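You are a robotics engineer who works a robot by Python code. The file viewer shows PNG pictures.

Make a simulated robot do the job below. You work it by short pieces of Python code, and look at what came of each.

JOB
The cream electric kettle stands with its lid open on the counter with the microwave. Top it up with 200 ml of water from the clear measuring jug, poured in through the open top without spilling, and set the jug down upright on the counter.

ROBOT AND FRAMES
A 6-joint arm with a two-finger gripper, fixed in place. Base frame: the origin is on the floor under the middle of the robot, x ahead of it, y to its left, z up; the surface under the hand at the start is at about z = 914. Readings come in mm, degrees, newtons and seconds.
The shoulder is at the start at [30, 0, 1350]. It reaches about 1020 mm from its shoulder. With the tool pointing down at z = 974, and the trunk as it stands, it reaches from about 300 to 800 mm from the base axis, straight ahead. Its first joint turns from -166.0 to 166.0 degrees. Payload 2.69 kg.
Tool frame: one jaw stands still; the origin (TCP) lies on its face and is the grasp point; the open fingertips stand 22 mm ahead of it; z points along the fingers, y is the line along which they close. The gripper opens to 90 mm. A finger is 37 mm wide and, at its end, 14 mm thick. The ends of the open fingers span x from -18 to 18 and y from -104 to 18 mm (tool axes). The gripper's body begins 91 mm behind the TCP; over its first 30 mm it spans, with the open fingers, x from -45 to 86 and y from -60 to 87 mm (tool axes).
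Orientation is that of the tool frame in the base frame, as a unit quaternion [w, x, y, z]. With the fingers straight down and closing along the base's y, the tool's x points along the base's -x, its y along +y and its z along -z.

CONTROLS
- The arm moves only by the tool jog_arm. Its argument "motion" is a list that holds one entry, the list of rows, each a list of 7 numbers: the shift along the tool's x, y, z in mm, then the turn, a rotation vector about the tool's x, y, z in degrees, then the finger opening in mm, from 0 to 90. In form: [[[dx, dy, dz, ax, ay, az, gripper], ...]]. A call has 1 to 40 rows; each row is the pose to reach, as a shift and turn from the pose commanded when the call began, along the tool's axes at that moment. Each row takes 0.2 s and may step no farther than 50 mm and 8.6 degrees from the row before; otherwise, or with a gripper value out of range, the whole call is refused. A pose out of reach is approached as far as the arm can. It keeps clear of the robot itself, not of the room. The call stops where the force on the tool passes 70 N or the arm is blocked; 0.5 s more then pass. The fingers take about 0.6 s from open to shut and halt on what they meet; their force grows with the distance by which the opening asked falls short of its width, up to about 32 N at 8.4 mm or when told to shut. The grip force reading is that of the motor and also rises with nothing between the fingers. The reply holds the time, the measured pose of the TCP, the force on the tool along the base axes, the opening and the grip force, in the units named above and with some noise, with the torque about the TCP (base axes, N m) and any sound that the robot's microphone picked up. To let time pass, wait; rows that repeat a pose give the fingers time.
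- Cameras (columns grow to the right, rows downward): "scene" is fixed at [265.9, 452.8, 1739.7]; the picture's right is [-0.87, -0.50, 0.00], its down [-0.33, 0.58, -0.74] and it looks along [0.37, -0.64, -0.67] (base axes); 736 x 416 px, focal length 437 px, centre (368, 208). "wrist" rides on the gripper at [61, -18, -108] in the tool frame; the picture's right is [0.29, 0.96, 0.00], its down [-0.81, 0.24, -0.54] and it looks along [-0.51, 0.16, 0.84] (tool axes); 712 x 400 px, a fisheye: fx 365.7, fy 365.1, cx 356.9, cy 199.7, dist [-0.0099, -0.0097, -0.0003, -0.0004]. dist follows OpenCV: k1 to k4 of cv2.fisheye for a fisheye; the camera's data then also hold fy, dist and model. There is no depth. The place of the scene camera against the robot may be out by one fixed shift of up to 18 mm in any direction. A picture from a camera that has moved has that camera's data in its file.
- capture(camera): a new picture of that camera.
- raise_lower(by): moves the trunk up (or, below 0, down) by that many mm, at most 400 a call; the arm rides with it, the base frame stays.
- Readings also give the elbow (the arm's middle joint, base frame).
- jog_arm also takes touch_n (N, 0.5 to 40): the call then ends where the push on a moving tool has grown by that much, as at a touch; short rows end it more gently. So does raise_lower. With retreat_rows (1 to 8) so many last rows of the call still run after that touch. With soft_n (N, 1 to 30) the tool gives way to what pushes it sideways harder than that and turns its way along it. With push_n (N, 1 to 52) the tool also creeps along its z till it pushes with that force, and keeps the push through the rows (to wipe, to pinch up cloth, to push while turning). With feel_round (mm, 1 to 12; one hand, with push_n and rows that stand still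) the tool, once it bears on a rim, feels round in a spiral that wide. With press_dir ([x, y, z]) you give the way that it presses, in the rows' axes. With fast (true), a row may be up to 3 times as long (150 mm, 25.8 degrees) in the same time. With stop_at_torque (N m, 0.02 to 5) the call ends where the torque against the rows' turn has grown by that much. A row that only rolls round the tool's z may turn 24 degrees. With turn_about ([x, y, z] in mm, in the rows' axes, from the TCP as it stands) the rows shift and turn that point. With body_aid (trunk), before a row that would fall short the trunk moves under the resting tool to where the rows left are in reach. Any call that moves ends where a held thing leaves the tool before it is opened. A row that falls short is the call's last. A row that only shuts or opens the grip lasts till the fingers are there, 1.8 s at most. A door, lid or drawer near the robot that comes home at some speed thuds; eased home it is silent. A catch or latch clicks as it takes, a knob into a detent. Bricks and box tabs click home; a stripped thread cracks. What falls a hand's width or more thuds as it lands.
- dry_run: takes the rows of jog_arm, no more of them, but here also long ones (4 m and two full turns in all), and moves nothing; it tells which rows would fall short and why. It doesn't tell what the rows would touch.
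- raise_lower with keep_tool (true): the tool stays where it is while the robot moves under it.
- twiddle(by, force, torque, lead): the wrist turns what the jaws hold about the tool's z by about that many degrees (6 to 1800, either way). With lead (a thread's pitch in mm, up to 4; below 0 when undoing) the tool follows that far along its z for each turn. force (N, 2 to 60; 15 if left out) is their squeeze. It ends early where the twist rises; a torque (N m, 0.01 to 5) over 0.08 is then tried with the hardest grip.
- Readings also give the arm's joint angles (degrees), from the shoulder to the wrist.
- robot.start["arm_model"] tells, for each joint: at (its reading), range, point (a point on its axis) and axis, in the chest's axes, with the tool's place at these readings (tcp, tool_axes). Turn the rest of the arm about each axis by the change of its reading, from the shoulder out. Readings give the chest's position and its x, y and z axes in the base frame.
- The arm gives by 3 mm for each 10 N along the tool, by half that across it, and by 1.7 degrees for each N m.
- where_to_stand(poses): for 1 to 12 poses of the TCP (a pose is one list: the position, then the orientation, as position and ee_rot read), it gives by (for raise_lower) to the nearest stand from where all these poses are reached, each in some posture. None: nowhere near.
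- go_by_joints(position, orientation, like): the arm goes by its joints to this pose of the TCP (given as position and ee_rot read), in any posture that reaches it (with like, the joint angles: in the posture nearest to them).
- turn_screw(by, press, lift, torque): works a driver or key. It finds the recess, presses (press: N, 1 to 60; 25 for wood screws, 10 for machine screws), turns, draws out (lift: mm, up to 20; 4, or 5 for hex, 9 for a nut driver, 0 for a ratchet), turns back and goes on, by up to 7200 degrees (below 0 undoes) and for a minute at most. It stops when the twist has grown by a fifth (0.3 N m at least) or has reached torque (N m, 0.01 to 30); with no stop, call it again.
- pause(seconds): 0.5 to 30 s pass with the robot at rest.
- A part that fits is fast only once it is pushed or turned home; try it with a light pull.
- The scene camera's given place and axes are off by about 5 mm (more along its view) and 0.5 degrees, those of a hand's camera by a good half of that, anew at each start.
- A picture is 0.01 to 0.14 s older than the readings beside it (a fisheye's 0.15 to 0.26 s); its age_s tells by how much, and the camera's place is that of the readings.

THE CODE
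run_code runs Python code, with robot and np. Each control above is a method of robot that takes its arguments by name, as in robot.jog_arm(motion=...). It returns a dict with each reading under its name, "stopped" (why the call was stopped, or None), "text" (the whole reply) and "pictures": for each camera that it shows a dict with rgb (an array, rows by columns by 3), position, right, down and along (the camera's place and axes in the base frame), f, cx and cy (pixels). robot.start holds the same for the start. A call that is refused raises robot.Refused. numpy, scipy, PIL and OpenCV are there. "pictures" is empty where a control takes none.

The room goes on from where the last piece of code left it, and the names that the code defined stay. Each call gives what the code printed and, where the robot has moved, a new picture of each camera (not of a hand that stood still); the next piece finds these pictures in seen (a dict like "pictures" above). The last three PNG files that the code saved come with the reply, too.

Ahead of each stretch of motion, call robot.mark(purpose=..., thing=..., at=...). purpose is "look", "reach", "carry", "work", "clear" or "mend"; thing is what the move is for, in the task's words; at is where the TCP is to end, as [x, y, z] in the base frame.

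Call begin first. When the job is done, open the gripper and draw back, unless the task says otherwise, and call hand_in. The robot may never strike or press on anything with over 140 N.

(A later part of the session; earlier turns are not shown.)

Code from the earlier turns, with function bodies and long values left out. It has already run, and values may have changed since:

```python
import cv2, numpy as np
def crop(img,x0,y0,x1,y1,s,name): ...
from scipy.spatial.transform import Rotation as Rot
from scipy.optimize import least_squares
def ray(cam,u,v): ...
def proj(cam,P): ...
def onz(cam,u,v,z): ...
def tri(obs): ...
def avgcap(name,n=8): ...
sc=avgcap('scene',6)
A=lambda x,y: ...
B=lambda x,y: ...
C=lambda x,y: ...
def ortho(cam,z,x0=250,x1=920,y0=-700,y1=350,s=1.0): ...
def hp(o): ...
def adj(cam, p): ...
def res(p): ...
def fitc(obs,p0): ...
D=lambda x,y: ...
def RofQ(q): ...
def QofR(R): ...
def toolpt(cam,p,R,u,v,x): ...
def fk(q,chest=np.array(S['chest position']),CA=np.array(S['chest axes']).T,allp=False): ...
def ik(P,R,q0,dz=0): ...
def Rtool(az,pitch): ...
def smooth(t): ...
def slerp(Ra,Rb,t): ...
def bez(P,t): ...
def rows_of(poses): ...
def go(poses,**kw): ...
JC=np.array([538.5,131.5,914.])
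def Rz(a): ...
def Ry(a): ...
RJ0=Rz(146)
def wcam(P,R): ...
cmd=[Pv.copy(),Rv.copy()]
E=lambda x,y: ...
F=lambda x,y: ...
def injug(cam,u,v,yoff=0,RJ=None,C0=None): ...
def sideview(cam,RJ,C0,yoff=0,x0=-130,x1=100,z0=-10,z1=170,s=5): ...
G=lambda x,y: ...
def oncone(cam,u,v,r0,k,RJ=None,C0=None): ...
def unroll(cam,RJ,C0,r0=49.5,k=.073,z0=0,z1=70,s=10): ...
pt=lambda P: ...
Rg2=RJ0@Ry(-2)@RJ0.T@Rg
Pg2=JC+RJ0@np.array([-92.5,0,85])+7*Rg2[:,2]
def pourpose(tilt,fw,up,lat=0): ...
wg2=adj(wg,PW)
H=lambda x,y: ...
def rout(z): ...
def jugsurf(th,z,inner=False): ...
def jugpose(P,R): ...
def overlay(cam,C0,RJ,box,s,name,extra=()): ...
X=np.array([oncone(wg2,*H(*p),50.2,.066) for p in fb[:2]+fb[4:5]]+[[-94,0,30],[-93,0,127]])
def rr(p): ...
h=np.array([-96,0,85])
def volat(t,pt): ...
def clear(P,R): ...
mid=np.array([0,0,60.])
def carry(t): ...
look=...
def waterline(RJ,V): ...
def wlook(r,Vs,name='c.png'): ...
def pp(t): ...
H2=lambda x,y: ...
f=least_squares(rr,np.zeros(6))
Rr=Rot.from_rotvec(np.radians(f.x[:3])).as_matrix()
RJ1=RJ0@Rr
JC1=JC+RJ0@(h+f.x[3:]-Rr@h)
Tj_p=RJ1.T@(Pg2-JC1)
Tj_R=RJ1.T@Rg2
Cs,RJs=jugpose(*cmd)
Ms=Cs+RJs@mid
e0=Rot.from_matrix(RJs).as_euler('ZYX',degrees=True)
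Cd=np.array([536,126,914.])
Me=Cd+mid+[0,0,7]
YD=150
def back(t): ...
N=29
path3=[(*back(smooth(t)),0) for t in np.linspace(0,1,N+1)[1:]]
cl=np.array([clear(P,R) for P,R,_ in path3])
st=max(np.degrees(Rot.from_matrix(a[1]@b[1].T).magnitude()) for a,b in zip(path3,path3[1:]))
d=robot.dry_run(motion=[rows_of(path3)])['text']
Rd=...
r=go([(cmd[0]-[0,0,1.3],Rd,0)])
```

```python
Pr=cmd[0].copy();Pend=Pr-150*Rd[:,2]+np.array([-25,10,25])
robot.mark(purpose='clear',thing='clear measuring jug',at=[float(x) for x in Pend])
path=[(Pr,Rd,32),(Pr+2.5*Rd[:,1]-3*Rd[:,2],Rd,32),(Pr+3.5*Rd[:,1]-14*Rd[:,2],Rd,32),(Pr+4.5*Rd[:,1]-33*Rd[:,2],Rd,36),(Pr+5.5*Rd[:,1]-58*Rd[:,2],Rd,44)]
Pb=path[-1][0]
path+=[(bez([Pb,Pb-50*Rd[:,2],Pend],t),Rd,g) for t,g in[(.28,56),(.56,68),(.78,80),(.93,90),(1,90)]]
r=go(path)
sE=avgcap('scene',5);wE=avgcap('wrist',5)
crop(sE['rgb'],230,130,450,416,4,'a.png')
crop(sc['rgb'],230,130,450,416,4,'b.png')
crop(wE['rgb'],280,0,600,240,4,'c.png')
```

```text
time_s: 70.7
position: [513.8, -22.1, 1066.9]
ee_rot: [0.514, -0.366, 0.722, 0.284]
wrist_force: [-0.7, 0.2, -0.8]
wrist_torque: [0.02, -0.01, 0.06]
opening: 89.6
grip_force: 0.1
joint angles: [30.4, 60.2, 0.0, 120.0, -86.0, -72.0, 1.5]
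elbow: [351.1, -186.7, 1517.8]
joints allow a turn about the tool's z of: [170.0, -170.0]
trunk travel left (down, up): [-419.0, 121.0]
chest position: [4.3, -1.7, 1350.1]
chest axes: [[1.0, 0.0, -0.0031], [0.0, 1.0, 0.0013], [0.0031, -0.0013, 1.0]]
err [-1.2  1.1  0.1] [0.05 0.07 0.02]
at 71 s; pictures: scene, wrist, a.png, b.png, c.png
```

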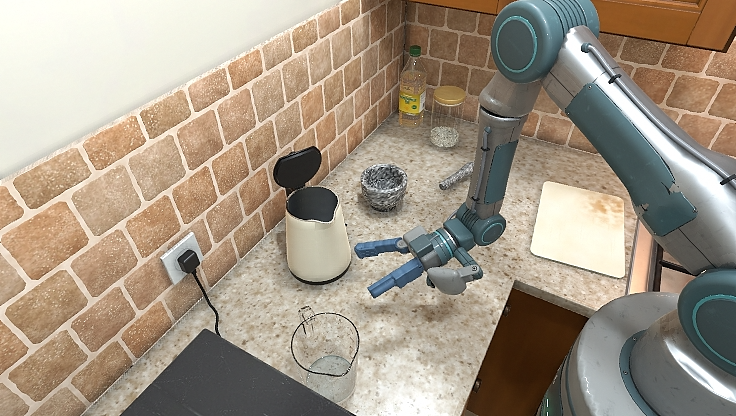

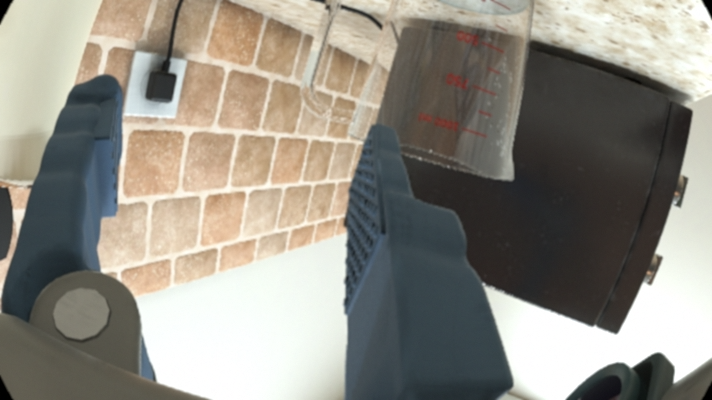

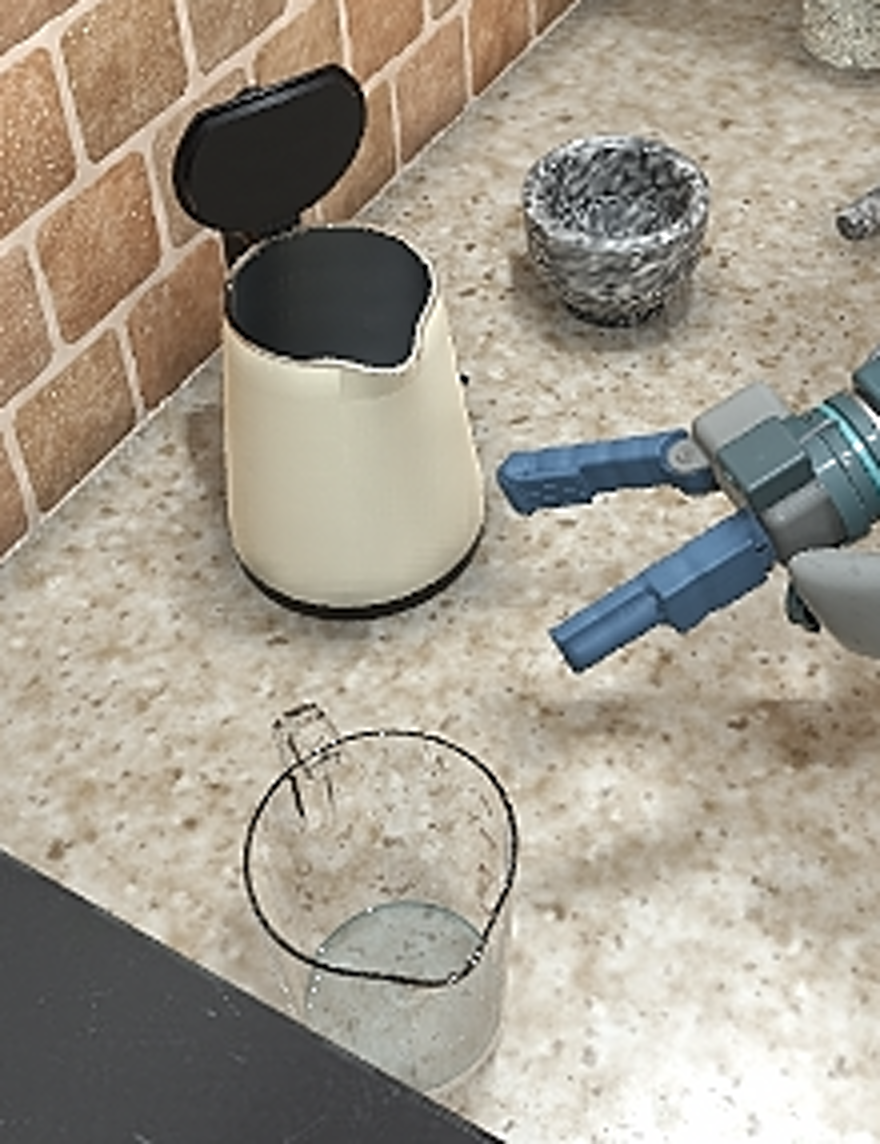

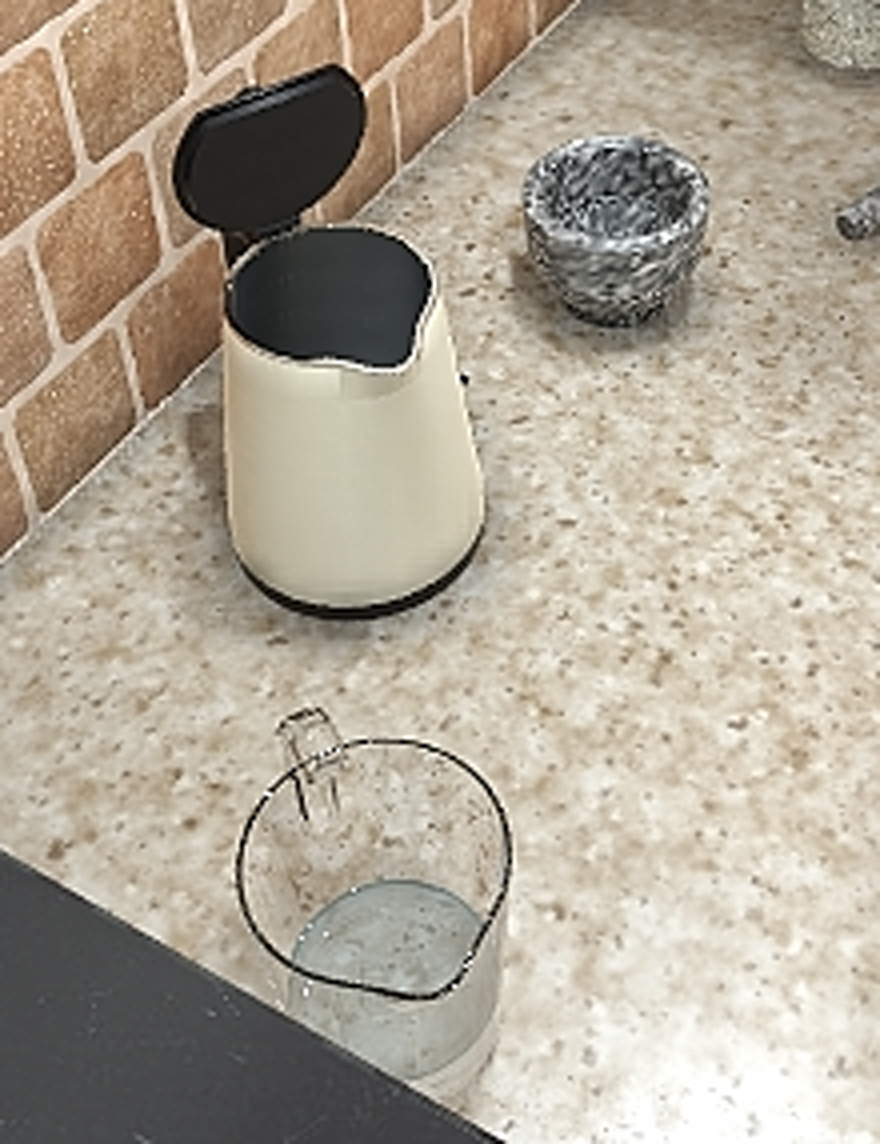

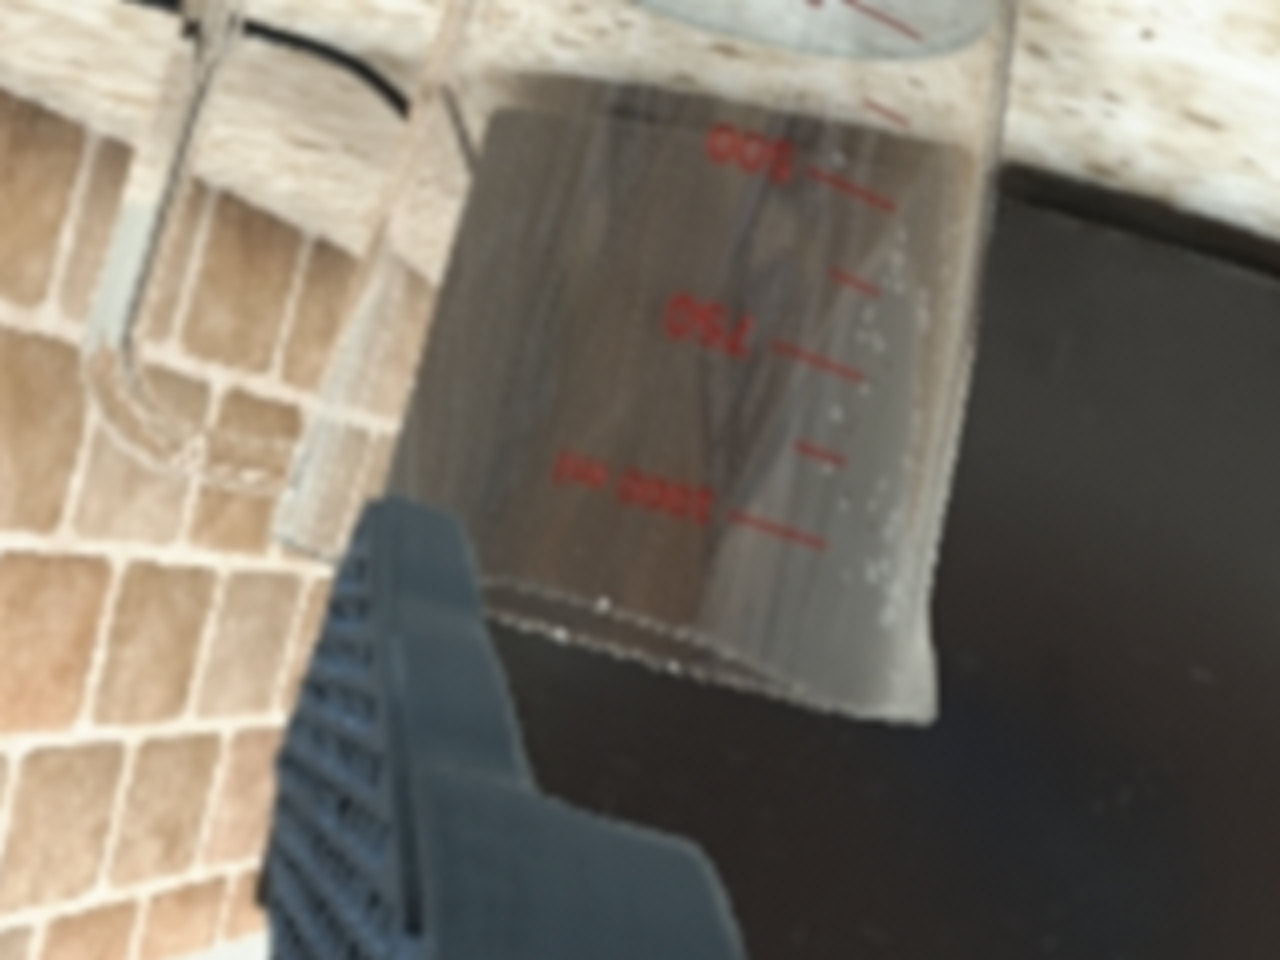

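Request:
hand_in()

```text
Handed in.
```

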